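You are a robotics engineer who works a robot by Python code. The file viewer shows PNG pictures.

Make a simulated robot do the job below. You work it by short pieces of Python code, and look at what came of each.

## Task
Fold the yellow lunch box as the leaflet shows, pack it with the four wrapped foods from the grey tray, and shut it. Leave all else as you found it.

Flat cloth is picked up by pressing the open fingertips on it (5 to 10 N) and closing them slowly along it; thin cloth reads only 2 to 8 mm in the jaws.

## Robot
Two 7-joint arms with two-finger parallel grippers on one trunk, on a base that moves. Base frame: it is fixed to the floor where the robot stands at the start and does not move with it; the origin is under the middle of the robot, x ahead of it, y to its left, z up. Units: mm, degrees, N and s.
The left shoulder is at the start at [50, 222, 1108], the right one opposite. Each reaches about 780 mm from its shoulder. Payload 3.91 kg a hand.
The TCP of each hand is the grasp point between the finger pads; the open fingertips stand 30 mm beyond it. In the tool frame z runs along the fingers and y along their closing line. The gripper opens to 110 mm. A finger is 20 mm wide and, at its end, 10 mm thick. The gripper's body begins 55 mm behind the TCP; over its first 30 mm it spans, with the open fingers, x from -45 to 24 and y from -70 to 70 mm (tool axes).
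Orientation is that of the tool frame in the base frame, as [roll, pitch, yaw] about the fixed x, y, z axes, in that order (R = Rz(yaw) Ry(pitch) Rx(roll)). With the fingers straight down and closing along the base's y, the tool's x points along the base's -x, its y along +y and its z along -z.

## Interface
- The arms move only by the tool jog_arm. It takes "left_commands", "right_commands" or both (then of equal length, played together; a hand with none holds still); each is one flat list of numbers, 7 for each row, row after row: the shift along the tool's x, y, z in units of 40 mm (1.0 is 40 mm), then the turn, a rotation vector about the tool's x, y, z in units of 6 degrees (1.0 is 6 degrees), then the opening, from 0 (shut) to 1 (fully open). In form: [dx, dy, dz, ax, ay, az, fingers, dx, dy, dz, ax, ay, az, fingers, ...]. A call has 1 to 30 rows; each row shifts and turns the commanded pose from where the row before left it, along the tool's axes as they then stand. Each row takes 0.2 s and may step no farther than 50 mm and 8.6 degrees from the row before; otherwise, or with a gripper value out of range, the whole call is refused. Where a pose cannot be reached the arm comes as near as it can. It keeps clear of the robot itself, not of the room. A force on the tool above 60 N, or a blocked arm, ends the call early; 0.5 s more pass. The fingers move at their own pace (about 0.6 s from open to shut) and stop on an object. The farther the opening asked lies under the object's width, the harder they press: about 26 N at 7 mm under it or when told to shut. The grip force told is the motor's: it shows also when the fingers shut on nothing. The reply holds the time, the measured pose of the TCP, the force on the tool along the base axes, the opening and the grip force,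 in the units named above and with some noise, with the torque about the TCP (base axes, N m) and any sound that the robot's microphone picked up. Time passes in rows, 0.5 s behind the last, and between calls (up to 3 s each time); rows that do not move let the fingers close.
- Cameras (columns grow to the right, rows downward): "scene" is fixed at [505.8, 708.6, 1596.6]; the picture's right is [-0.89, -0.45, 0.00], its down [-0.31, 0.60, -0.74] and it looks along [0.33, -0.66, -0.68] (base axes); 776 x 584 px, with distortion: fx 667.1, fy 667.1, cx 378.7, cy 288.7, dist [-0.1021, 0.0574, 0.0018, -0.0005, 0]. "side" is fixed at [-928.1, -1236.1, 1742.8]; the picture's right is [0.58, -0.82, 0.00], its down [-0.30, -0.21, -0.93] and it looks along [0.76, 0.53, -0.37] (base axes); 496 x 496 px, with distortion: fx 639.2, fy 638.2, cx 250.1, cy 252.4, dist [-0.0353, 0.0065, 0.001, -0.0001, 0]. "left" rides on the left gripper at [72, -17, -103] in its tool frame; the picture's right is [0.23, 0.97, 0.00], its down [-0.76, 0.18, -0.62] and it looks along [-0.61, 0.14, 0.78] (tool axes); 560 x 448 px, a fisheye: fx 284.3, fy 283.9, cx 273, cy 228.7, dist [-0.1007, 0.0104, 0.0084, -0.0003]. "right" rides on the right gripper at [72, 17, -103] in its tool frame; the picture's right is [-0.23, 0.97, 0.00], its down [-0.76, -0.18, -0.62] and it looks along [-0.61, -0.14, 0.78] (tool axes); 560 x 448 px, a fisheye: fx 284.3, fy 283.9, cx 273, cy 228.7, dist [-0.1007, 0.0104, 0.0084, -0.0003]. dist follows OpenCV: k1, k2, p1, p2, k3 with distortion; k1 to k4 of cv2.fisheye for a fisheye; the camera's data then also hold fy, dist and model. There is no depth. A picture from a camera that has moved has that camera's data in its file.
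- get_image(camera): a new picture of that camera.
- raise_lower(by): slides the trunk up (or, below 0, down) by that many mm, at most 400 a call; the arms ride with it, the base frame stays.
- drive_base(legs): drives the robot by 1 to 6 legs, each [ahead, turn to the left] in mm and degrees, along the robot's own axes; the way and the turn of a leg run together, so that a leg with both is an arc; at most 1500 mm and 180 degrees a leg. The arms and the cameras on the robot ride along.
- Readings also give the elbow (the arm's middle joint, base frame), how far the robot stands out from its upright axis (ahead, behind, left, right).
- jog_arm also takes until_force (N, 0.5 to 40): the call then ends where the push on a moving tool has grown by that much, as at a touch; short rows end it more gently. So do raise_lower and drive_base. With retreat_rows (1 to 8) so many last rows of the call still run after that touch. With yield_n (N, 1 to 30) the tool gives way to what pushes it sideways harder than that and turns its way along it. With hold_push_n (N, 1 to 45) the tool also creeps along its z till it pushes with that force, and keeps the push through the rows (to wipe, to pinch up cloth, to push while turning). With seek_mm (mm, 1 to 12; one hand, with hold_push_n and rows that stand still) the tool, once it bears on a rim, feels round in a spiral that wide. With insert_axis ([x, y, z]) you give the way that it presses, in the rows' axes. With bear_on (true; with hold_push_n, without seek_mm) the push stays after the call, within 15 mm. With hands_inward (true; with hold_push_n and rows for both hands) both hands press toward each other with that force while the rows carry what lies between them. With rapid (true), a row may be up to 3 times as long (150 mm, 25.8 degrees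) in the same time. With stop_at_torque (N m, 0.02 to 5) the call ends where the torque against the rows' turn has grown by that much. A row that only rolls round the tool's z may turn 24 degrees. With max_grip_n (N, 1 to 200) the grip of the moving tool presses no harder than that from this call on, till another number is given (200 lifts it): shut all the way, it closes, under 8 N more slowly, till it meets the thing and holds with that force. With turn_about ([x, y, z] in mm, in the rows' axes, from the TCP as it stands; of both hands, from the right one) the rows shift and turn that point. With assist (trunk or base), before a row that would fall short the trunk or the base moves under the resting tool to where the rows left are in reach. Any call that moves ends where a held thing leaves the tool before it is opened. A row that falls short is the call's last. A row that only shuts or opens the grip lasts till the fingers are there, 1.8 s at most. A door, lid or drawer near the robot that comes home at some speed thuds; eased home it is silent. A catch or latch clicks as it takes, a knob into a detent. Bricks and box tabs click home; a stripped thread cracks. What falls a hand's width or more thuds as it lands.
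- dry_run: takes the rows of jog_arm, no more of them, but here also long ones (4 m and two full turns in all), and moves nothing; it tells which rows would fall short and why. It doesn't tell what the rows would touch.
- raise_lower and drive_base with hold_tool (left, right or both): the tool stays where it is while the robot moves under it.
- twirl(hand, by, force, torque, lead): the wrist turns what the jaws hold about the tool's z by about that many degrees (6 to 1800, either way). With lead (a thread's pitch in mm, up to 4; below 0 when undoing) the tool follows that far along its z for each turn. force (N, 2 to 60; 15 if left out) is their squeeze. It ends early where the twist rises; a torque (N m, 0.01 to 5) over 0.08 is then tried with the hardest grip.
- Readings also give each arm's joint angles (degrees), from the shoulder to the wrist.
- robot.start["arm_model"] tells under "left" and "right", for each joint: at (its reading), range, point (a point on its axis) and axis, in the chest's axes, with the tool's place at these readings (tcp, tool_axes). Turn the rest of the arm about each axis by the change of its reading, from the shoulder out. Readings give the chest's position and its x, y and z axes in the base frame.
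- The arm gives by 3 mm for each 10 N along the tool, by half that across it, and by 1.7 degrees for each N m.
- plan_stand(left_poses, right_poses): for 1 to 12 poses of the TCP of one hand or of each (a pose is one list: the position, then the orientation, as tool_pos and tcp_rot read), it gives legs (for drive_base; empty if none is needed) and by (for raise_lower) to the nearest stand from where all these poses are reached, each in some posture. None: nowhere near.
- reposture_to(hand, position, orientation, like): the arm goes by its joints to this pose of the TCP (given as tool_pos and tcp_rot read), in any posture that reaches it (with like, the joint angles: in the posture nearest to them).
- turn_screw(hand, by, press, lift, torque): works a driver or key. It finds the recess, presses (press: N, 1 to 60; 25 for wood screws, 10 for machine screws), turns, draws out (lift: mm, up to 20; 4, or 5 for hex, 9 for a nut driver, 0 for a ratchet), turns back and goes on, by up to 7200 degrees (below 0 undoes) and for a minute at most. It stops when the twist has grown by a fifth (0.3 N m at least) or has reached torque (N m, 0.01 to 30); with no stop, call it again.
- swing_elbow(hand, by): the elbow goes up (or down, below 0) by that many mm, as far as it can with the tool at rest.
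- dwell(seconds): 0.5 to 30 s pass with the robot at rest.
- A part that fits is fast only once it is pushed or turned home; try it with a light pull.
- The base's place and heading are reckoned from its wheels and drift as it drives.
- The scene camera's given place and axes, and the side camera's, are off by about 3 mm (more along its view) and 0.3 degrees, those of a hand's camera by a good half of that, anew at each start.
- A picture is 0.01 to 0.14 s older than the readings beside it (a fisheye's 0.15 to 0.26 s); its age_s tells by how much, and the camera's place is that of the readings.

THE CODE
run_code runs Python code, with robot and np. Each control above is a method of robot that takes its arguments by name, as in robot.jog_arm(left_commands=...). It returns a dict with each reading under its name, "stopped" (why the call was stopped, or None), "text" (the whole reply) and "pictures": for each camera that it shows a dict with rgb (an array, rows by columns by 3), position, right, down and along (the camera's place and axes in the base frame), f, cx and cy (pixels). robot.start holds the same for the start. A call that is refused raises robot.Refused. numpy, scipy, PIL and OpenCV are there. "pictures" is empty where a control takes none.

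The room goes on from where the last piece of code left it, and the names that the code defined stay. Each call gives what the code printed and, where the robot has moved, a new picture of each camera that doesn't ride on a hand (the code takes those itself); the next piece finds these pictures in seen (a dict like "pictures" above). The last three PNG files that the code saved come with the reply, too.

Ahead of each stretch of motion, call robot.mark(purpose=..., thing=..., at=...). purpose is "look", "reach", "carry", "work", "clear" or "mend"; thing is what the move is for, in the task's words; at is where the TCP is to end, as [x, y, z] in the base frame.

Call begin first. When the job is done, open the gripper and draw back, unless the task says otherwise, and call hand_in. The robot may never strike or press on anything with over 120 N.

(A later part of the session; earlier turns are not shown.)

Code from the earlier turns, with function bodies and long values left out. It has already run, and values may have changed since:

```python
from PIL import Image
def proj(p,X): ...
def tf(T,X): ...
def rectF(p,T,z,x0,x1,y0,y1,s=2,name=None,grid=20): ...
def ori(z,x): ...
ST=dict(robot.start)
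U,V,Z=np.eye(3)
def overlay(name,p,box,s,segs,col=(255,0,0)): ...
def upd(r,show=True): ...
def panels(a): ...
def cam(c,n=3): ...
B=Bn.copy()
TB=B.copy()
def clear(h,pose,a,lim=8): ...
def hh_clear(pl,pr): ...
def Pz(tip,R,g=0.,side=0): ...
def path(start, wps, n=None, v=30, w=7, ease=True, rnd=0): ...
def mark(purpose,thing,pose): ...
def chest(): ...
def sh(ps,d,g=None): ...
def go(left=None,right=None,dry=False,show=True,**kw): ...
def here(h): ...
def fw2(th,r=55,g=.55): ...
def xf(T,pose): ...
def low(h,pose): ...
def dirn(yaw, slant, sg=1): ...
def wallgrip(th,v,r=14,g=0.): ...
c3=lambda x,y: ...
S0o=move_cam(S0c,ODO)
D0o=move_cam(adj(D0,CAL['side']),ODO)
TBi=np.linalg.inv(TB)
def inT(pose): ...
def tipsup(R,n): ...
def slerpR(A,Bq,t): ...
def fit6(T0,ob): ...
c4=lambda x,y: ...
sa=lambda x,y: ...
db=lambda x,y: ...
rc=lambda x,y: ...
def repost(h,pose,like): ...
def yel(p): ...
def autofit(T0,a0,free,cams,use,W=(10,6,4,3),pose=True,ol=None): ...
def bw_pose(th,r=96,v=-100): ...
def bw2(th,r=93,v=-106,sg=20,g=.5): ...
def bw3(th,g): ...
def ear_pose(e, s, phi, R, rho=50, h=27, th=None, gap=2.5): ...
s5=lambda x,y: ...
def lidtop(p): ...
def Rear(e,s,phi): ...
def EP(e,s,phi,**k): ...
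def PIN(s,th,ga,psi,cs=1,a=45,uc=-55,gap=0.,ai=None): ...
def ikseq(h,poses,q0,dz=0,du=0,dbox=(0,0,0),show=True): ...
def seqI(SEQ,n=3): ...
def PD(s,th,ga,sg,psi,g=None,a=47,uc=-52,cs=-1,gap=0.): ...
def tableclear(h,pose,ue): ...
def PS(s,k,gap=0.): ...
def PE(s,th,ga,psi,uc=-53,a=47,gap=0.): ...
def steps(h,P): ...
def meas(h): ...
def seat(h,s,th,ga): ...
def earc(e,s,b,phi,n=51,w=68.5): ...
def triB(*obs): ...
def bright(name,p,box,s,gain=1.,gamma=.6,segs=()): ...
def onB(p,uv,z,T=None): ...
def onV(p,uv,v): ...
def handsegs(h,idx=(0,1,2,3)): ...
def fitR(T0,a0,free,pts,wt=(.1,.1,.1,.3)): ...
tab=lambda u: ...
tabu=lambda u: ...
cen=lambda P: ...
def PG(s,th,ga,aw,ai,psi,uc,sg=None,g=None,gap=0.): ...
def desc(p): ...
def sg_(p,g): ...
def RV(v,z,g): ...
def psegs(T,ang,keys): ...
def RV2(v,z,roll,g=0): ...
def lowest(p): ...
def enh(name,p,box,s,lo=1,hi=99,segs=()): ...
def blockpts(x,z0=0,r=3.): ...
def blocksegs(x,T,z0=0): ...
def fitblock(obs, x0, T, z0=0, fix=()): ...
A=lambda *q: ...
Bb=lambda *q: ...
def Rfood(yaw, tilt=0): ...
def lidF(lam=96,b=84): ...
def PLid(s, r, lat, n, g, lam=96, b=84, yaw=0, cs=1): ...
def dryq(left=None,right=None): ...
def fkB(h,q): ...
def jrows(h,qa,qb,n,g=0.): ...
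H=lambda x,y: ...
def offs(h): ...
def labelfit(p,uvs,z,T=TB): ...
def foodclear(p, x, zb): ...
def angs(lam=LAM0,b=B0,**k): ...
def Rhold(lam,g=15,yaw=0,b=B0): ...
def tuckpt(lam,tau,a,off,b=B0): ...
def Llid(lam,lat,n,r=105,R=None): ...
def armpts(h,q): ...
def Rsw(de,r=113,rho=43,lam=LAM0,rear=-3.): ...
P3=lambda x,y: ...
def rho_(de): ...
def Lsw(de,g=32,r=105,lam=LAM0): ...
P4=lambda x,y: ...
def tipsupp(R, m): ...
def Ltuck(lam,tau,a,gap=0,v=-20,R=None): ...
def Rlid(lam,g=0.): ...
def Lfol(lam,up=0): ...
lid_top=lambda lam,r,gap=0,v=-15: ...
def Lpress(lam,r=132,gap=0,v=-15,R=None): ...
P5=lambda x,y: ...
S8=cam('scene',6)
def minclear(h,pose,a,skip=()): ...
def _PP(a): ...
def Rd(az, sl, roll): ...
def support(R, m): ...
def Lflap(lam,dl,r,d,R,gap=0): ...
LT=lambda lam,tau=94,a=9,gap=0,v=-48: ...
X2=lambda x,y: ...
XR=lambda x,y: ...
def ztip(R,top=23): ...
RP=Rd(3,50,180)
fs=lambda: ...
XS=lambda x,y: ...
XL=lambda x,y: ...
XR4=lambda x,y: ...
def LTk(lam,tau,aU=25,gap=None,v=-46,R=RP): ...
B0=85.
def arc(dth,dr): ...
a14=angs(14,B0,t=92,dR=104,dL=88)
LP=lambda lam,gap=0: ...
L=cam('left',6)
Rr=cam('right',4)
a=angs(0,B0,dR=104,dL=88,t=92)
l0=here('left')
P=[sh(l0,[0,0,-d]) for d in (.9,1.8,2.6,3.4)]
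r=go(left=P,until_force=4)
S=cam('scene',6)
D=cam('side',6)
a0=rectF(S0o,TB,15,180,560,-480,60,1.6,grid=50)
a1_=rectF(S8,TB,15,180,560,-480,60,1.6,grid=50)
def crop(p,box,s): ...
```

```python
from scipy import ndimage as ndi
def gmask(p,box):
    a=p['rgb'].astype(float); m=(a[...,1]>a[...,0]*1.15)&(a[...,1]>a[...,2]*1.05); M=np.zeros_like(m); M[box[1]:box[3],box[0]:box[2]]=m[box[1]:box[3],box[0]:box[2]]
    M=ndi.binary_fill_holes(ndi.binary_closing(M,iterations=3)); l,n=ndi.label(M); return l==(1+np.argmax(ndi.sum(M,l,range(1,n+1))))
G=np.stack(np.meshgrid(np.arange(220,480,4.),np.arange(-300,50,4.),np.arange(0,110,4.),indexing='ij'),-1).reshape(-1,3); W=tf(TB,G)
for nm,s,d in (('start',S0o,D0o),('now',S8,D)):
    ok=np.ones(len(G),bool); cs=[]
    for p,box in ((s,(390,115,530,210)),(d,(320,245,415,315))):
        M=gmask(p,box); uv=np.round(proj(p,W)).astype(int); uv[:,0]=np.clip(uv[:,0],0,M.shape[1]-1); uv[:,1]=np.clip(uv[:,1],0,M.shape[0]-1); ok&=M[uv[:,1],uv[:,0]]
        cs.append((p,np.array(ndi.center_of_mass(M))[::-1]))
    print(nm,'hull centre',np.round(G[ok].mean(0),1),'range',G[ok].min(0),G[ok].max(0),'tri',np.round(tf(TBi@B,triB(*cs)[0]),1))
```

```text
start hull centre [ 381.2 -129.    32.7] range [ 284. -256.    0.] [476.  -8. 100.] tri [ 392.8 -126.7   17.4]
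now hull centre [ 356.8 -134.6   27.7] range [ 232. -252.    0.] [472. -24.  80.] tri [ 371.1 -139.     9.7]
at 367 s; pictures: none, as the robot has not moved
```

```python
aC=angs(-1,B0,t=92,dR=104,dL=88)
l0=here('left'); r0=here('right')
Lend=Pz([-130,30,195],Rd(10,56,165),1); Rend=Pz([10,-225,175],ori(dirn(12,25,1),Z),1)
PL=path(l0,[sh(l0,[-4,0,14]),Pz([-80,-5,135],slerpR(l0[1],Lend[1],.45),.5),Lend],v=22,rnd=.4)
PR=path(r0,[sh(r0,[14,-14,5]),Pz([108,-140,90],slerpR(r0[1],Rend[1],.25),0),Pz([70,-190,135],slerpR(r0[1],Rend[1],.6),.4),Rend],v=32,rnd=.4)
n=max(len(PL),len(PR))
PL=path(l0,[sh(l0,[-4,0,14]),Pz([-80,-5,135],slerpR(l0[1],Lend[1],.45),.5),Lend],n=n,v=22,rnd=.4)
for i,(p,q) in enumerate(zip(PL,PR)):
    ld=(p[0],p[1],PL[min(i+1,n-1)][2]); rd=(q[0],q[1],PR[min(i+1,n-1)][2])
    print(desc(p)[:26],round(p[2]*110),clear('left',ld,aC,10),'|',desc(q)[:26],round(q[2]*110),clear('right',rd,aC,10))
o=ikseq('right',PR[::3]+[Rend],ST['right_joint angles']); print(armpts('right',o[-1][0]).tolist())
o=ikseq('left',PL[::3]+[Lend],ST['left_joint angles']); print(armpts('left',o[-1][0]).tolist())
print(steps('right',PR)); print(dryq(PL,PR))
```

```text
tip [-48.2 -25.5  85.2] z  0 ['tip+/lid 9', 'tip-/lid 9'] | tip [103.4 -57.3  62.4] z  0 ['tip-/b 8', 'fin-/b 7', 'tip-/lid 9', 'fin-/lid 7']
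tip [-56.5 -20.9 100.4] z  13 [] | tip [107.5 -85.3  71.8] z  0 []
tip [-66.1 -14.4 114.6] z  30 [] | tip [ 107.8 -114.8   81.6] 0 []
tip [-75.8  -7.9 128.7] z  47 [] | tip [ 105.  -142.3   93. ] 3 []
tip [-86.   -0.8 142.2] z  62 [] | tip [  91.  -162.3  110.1] 20 []
tip [-96.7   6.7 155. ] z  73 [] | tip [  76.2 -181.8  127.7] 37 []
tip [-107.5   14.2  167.9] 85 [] | tip [  57.  -197.5  143.7] 58 []
tip [-118.2   21.7  180.8] 97 [] | tip [  34.6 -210.5  158.6] 83 []
tip [-126.2   27.4  190.5] 106 [] | tip [  17.8 -220.4  169.8] 101 []
tip [-130.   30.  195.] z  110 [] | tip [  10. -225.  175.] z  110 []
   [  46   23  -49   43  -47   80 -105] 0
   [ 42  39 -46  59 -45  76 -97] 0
   [ 32  63 -42  90 -42  60 -85] 0
   [ 26  83 -42 109 -34  46 -84] 0
   [ 26  83 -42 109 -34  46 -84] 0
[[-336.0, -403.0, 336.0], [-75.0, -300.0, 268.0]]
   [ 102    0 -124  123 -136   77  -50] 0
   [ 107    6 -118  133 -130   78  -49] 0
   [ 113   13 -112  141 -120   78  -48] 7
   [ 123   14 -109  141 -105   72  -50] 28
   [ 129   12 -113  141 -104   66  -49] 28
[[-149.0, 384.0, 550.0], [-229.0, 160.0, 386.0]]
[(17, np.float64(0.0)), (30, np.float64(2.2)), (31, np.float64(2.4)), (30, np.float64(2.6)), (31, np.float64(3.7)), (31, np.float64(3.7)), (31, np.float64(3.9)), (31, np.float64(4.0)), (23, np.float64(3.0)), (11, np.float64(1.4))]
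left hand would fall short: row 8, 9, 10 (row 8: joint 4 at its end (1 is at the shoulder); short by 14.0 mm and 1.0 degrees; the last pose is in reach with the trunk moved by -100.0 mm; with assist the robot looks for a place from which the rows are in reach)
at 367 s; pictures: scene, side
```

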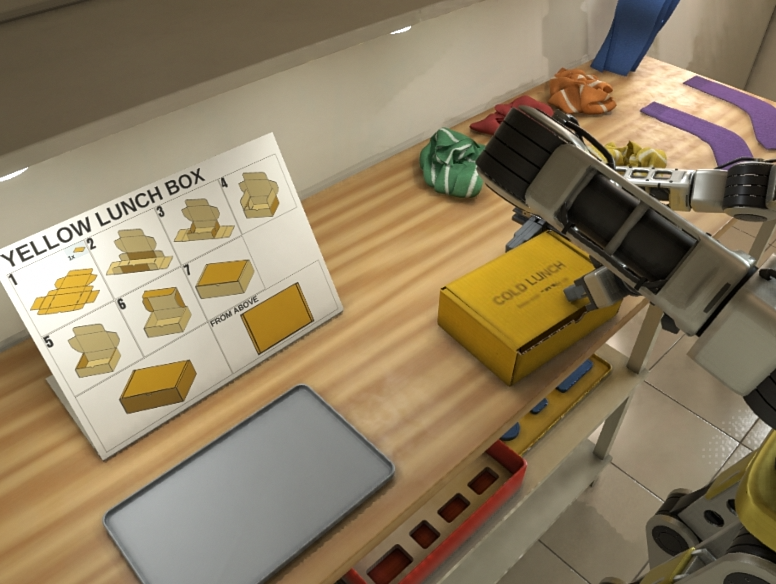

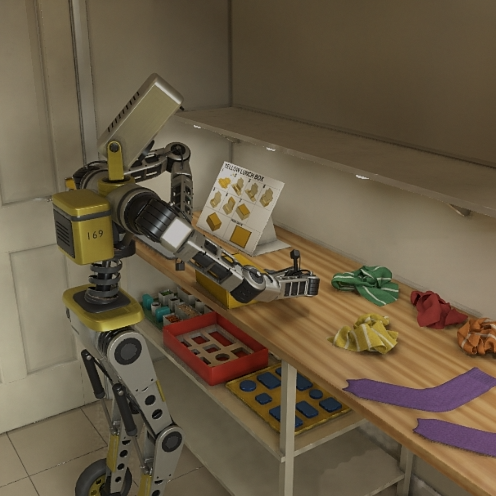

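```python
Lend=Pz([-108,-42,225],Rd(3,56,178),1)
PL=path(l0,[sh(l0,[-4,0,14]),Pz([-72,-32,145],slerpR(l0[1],Lend[1],.45),.5),Lend],n=n,v=22,rnd=.4)
import io,contextlib
t=dryq(PL,PR); print(t, min(hh_clear(p,q) for p,q in zip(PL,PR)))
if 'every row' in t:
    mark('clear','yellow lunch box',Lend)
    r=go(left=PL,right=PR)
    L=cam('left',6); S=cam('scene',6); Rr=cam('right',6); SF0=S; RF0=Rr
    bright('l.png',L,(0,0,560,448),2,1.05,.8)
    bright('s.png',S,(420,200,660,400),5,1.2,.6)
    bright('r.png',Rr,(0,0,560,448),2,1.,.9)
```

```text
every row is in reach (121, 'tip-', 'tip-')
t=369.9 stop=None
 l tip(B)=[-108.7  -40.2  223.2] F(B)=[-1.2 -0.3 -0.6] T=[ 0.   -0.01 -0.01] open=109.7 gf=0.0 q=[ 118    5  -97  132 -103   84  -58]
 r tip(B)=[   8.5 -226.9  175.9] F(B)=[ 0.2  0.8 -0.5] T=[-0.04  0.01  0.  ] open=109.9 gf=0.1 q=[ 20  83 -35 110 -34  47 -83]
  > left joints allow a turn about the tool's z of: [110.0, -240.0]
  > right joints allow a turn about the tool's z of: [260.0, -110.0]
  > stops so far: 1, the hardest at 63 N
   left meas-cmd [-0.8  1.9 -1.8] [ 0.  -0.2 -0.4]
   right meas-cmd [-1.6 -1.9  0.8] [ 0.3 -0.1  0. ]
at 370 s; pictures: scene, side, l.png, s.png, r.png
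```

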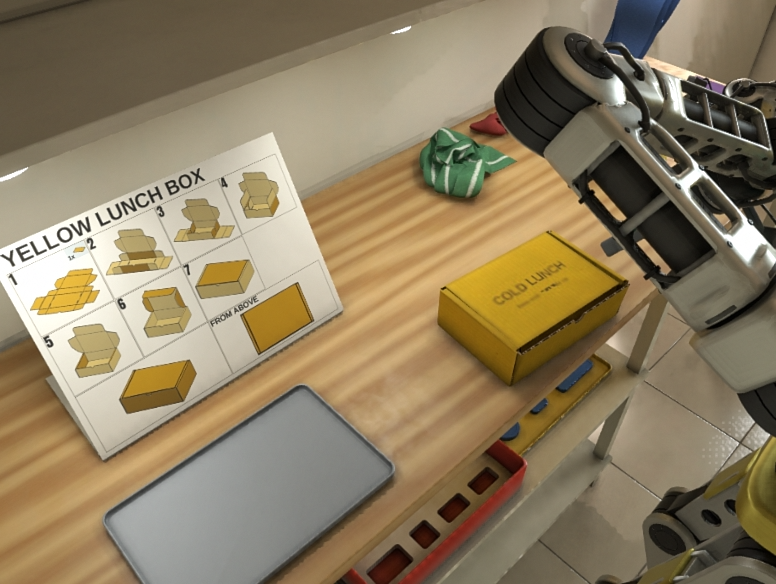

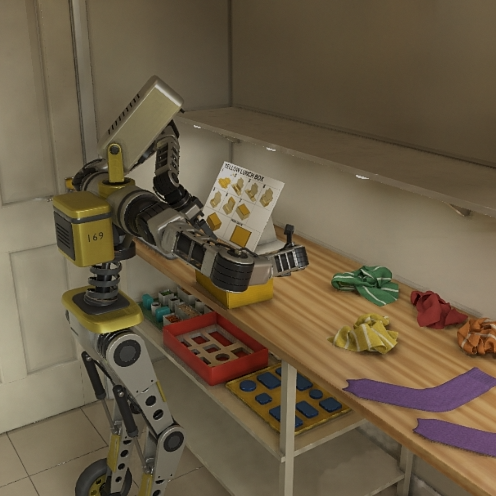

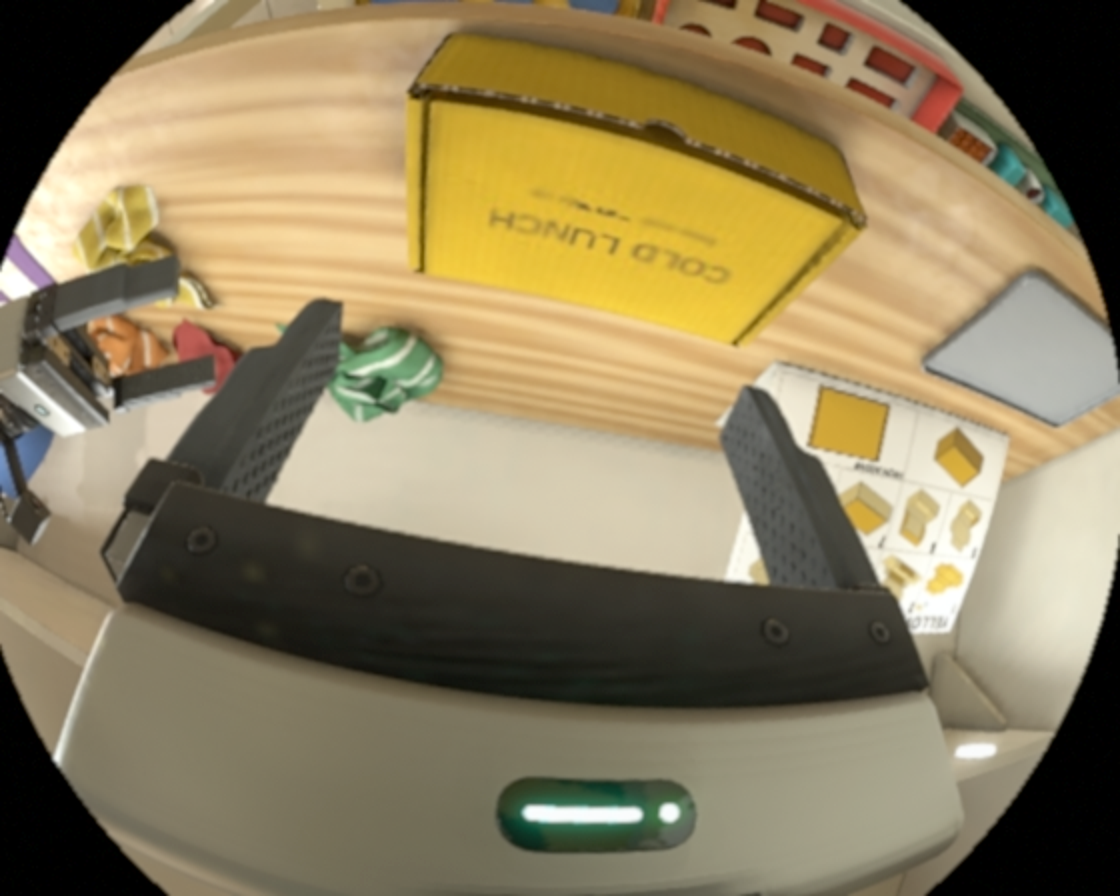

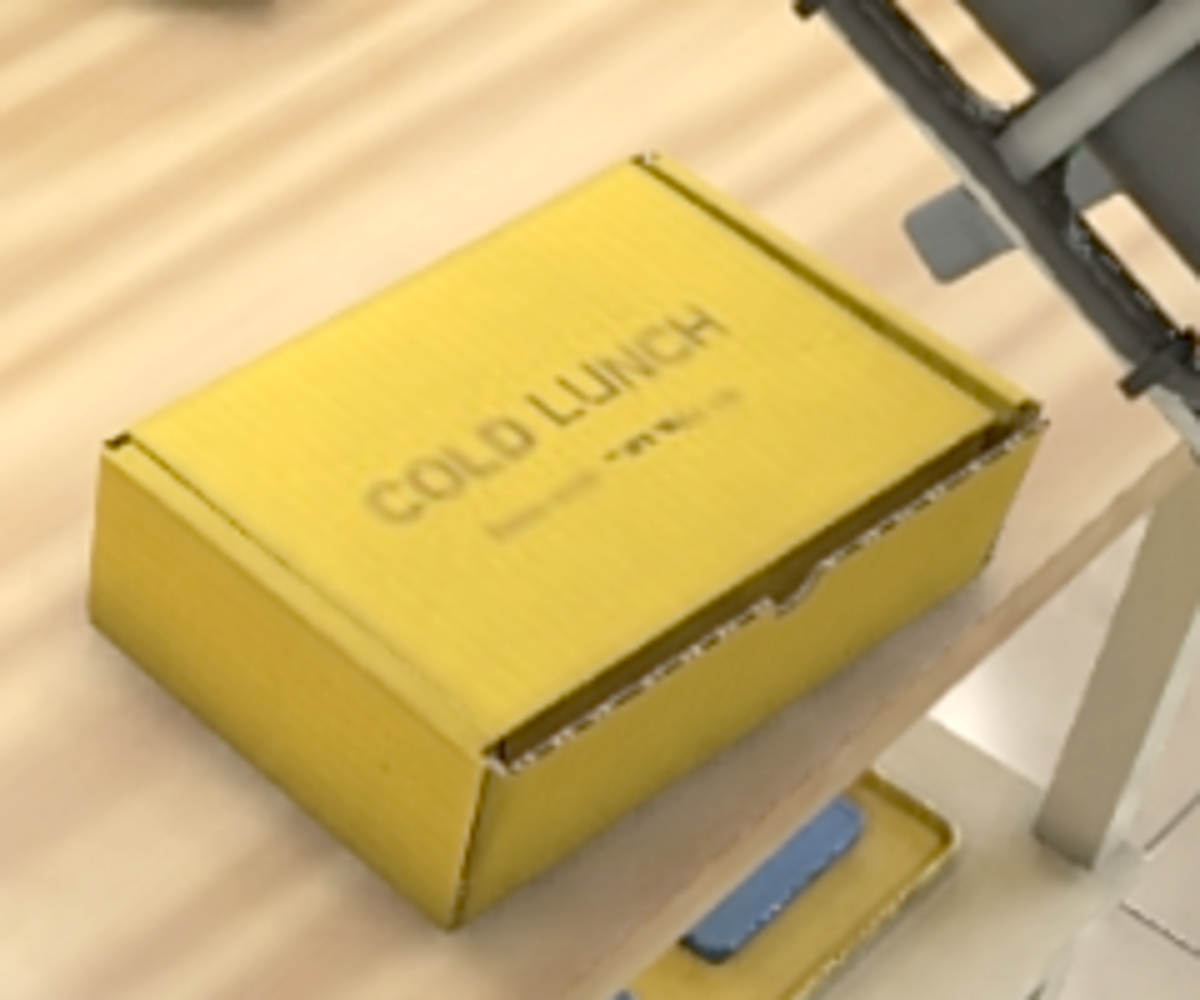

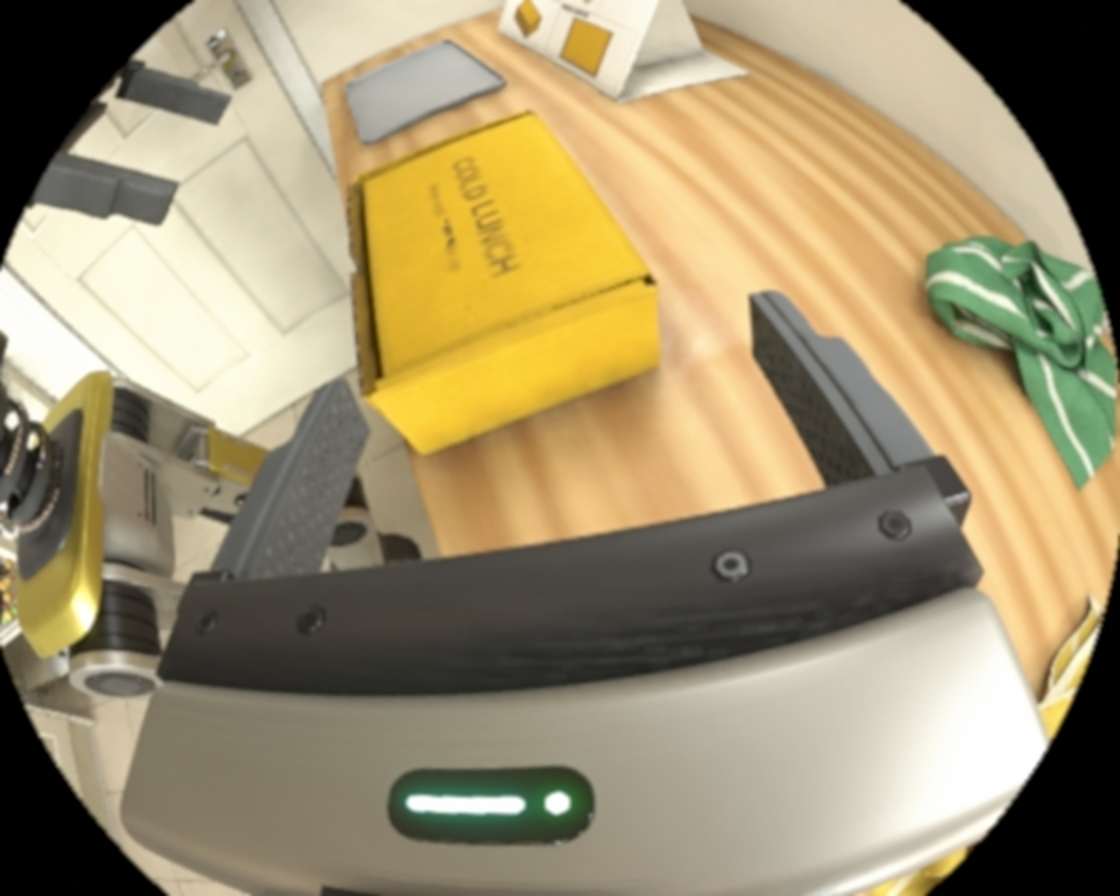

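```python
r=upd(robot.dwell(seconds=4),False)
S=cam('scene',8); Rr=cam('right',6)
d=np.abs(S['rgb'].astype(float)-SF0['rgb']).mean(2)[225:390,435:630]; print('change in box region: mean %.2f, max %.1f'%(d.mean(),d.max()))
Image.fromarray(crop(S,(0,125,350,465),4)).save('a.png')
Image.fromarray(np.hstack([S0o['rgb'],S['rgb']])).save('b.png')
C=tf(TBi@B,panels(aC)['base']); print('box corners on table (edge at u=-111):',np.round(C[:,:2]).tolist())
```

```text
change in box region: mean 0.46, max 48.3
box corners on table (edge at u=-111): [[-95.0, -0.0], [61.0, -14.0], [83.0, 232.0], [-73.0, 246.0]]
at 374 s; pictures: scene, side, a.png, b.png
```

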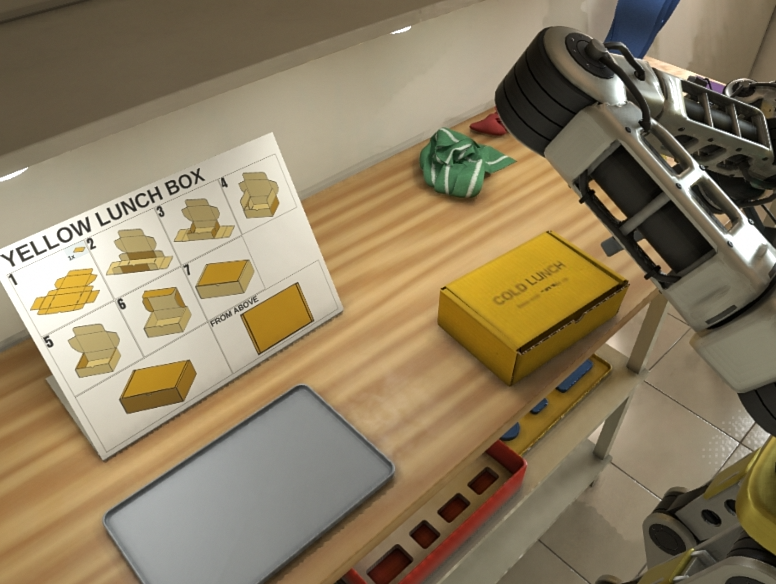

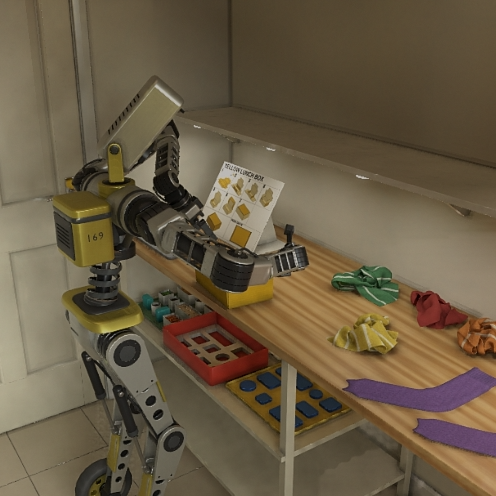

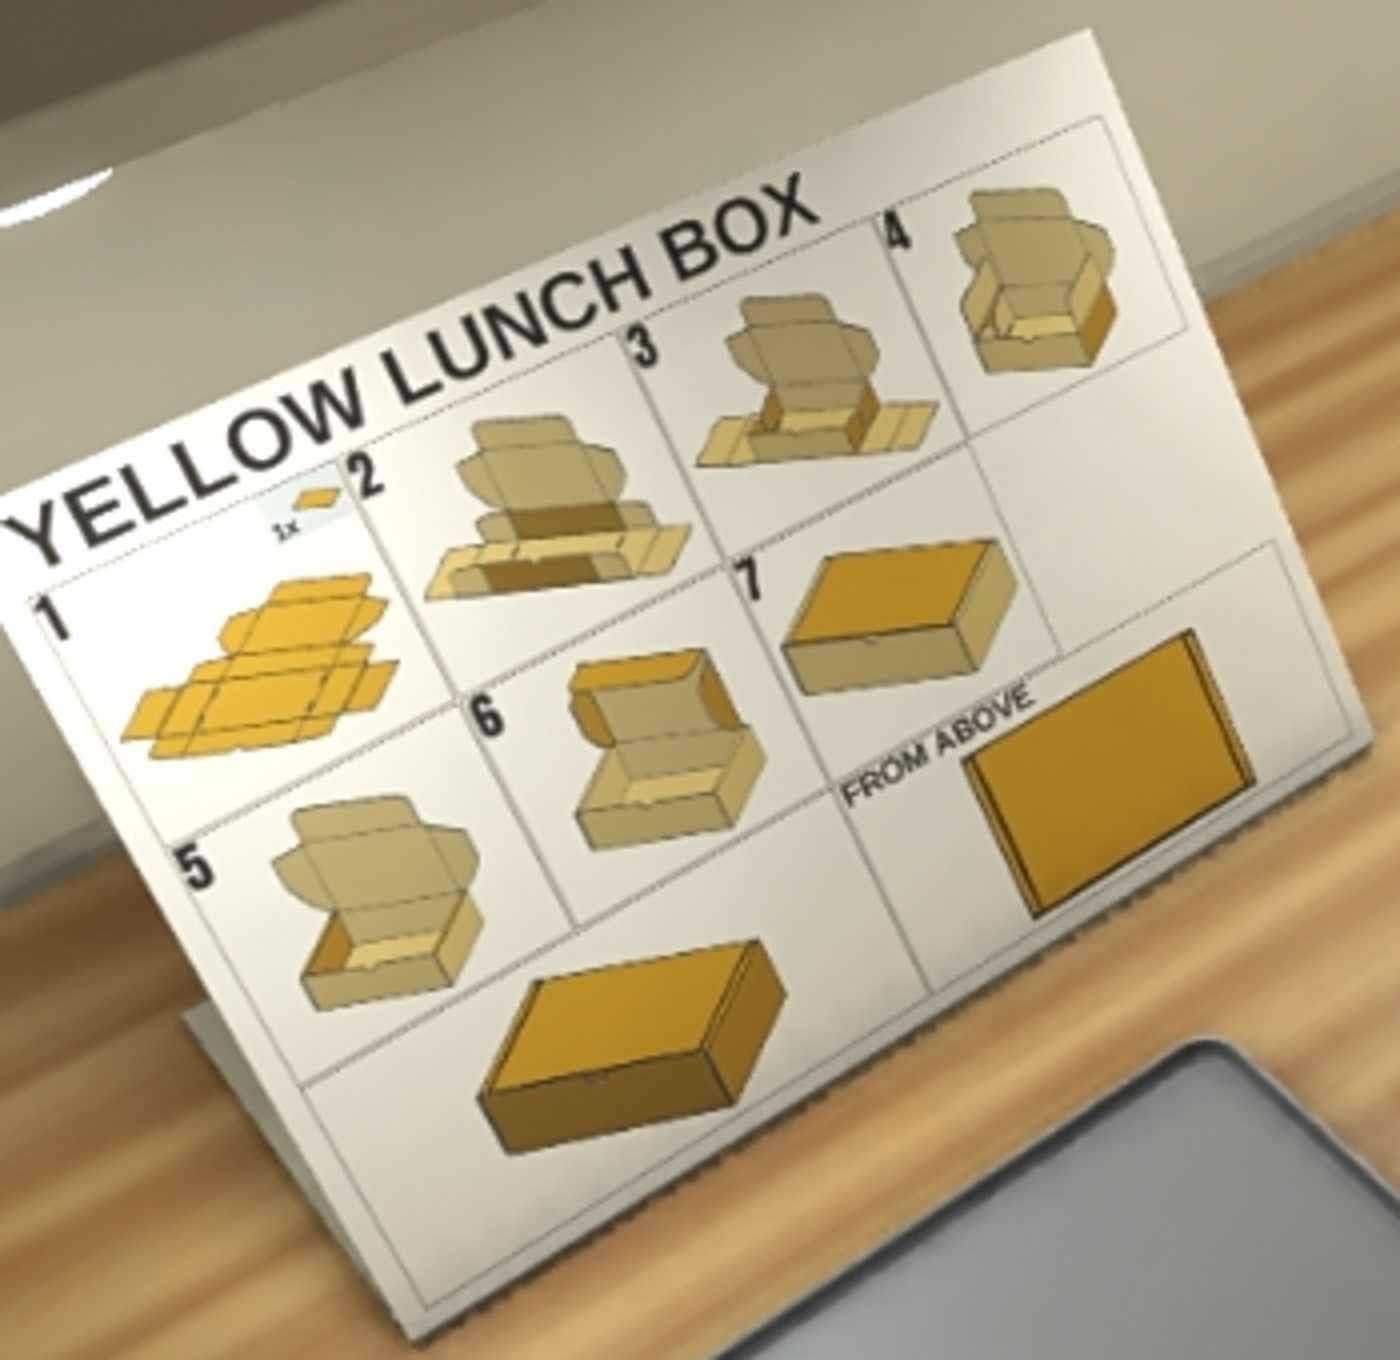

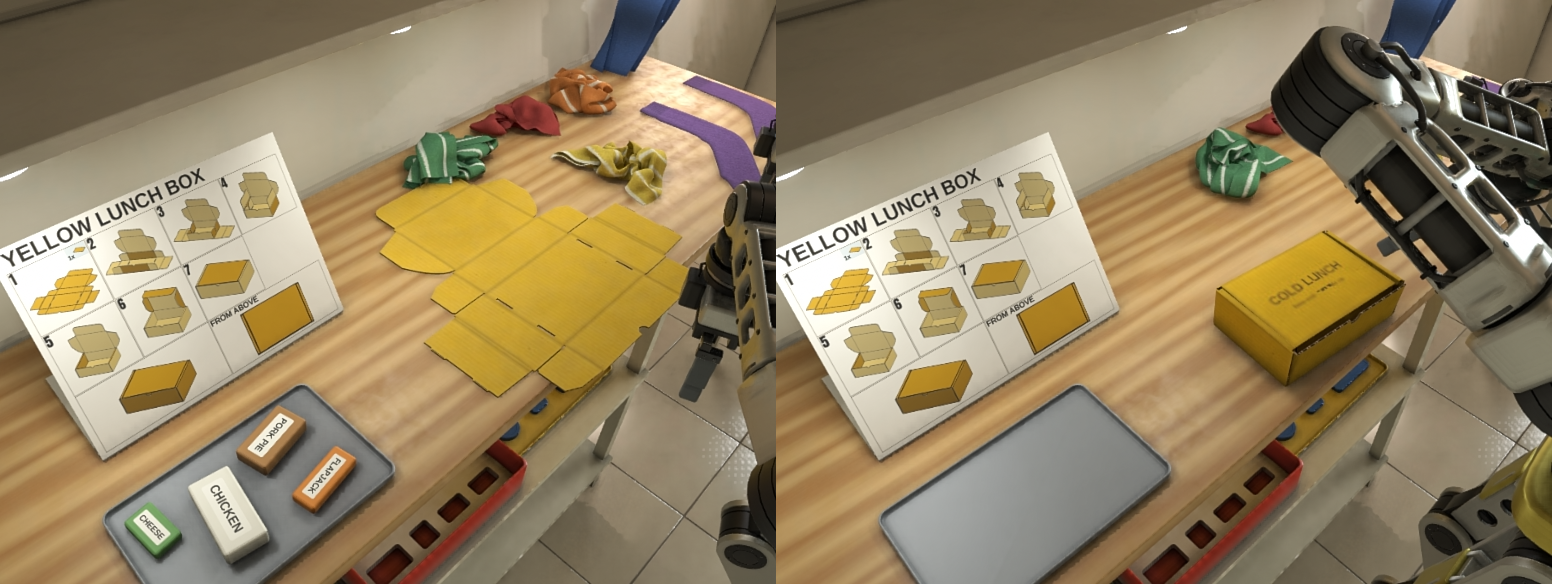

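```python
dd=np.abs(S['rgb'].astype(float)-SF0['rgb']).mean(2)
Image.fromarray(np.hstack([crop(S,(430,220,640,395),3),crop({'rgb':np.repeat(np.clip(dd*8,0,255)[...,None],3,2).astype(np.uint8)},(430,220,640,395),3)])).save('a.png')
```

```text
at 374 s; pictures: a.png
```

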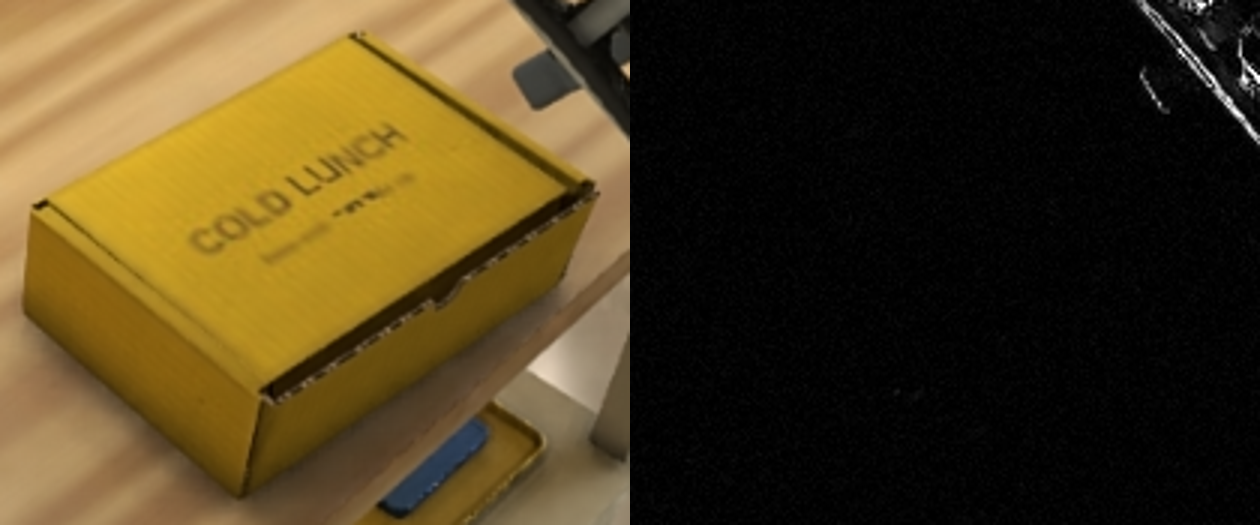

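Request:
hand_in()

```text
Handed in.
```

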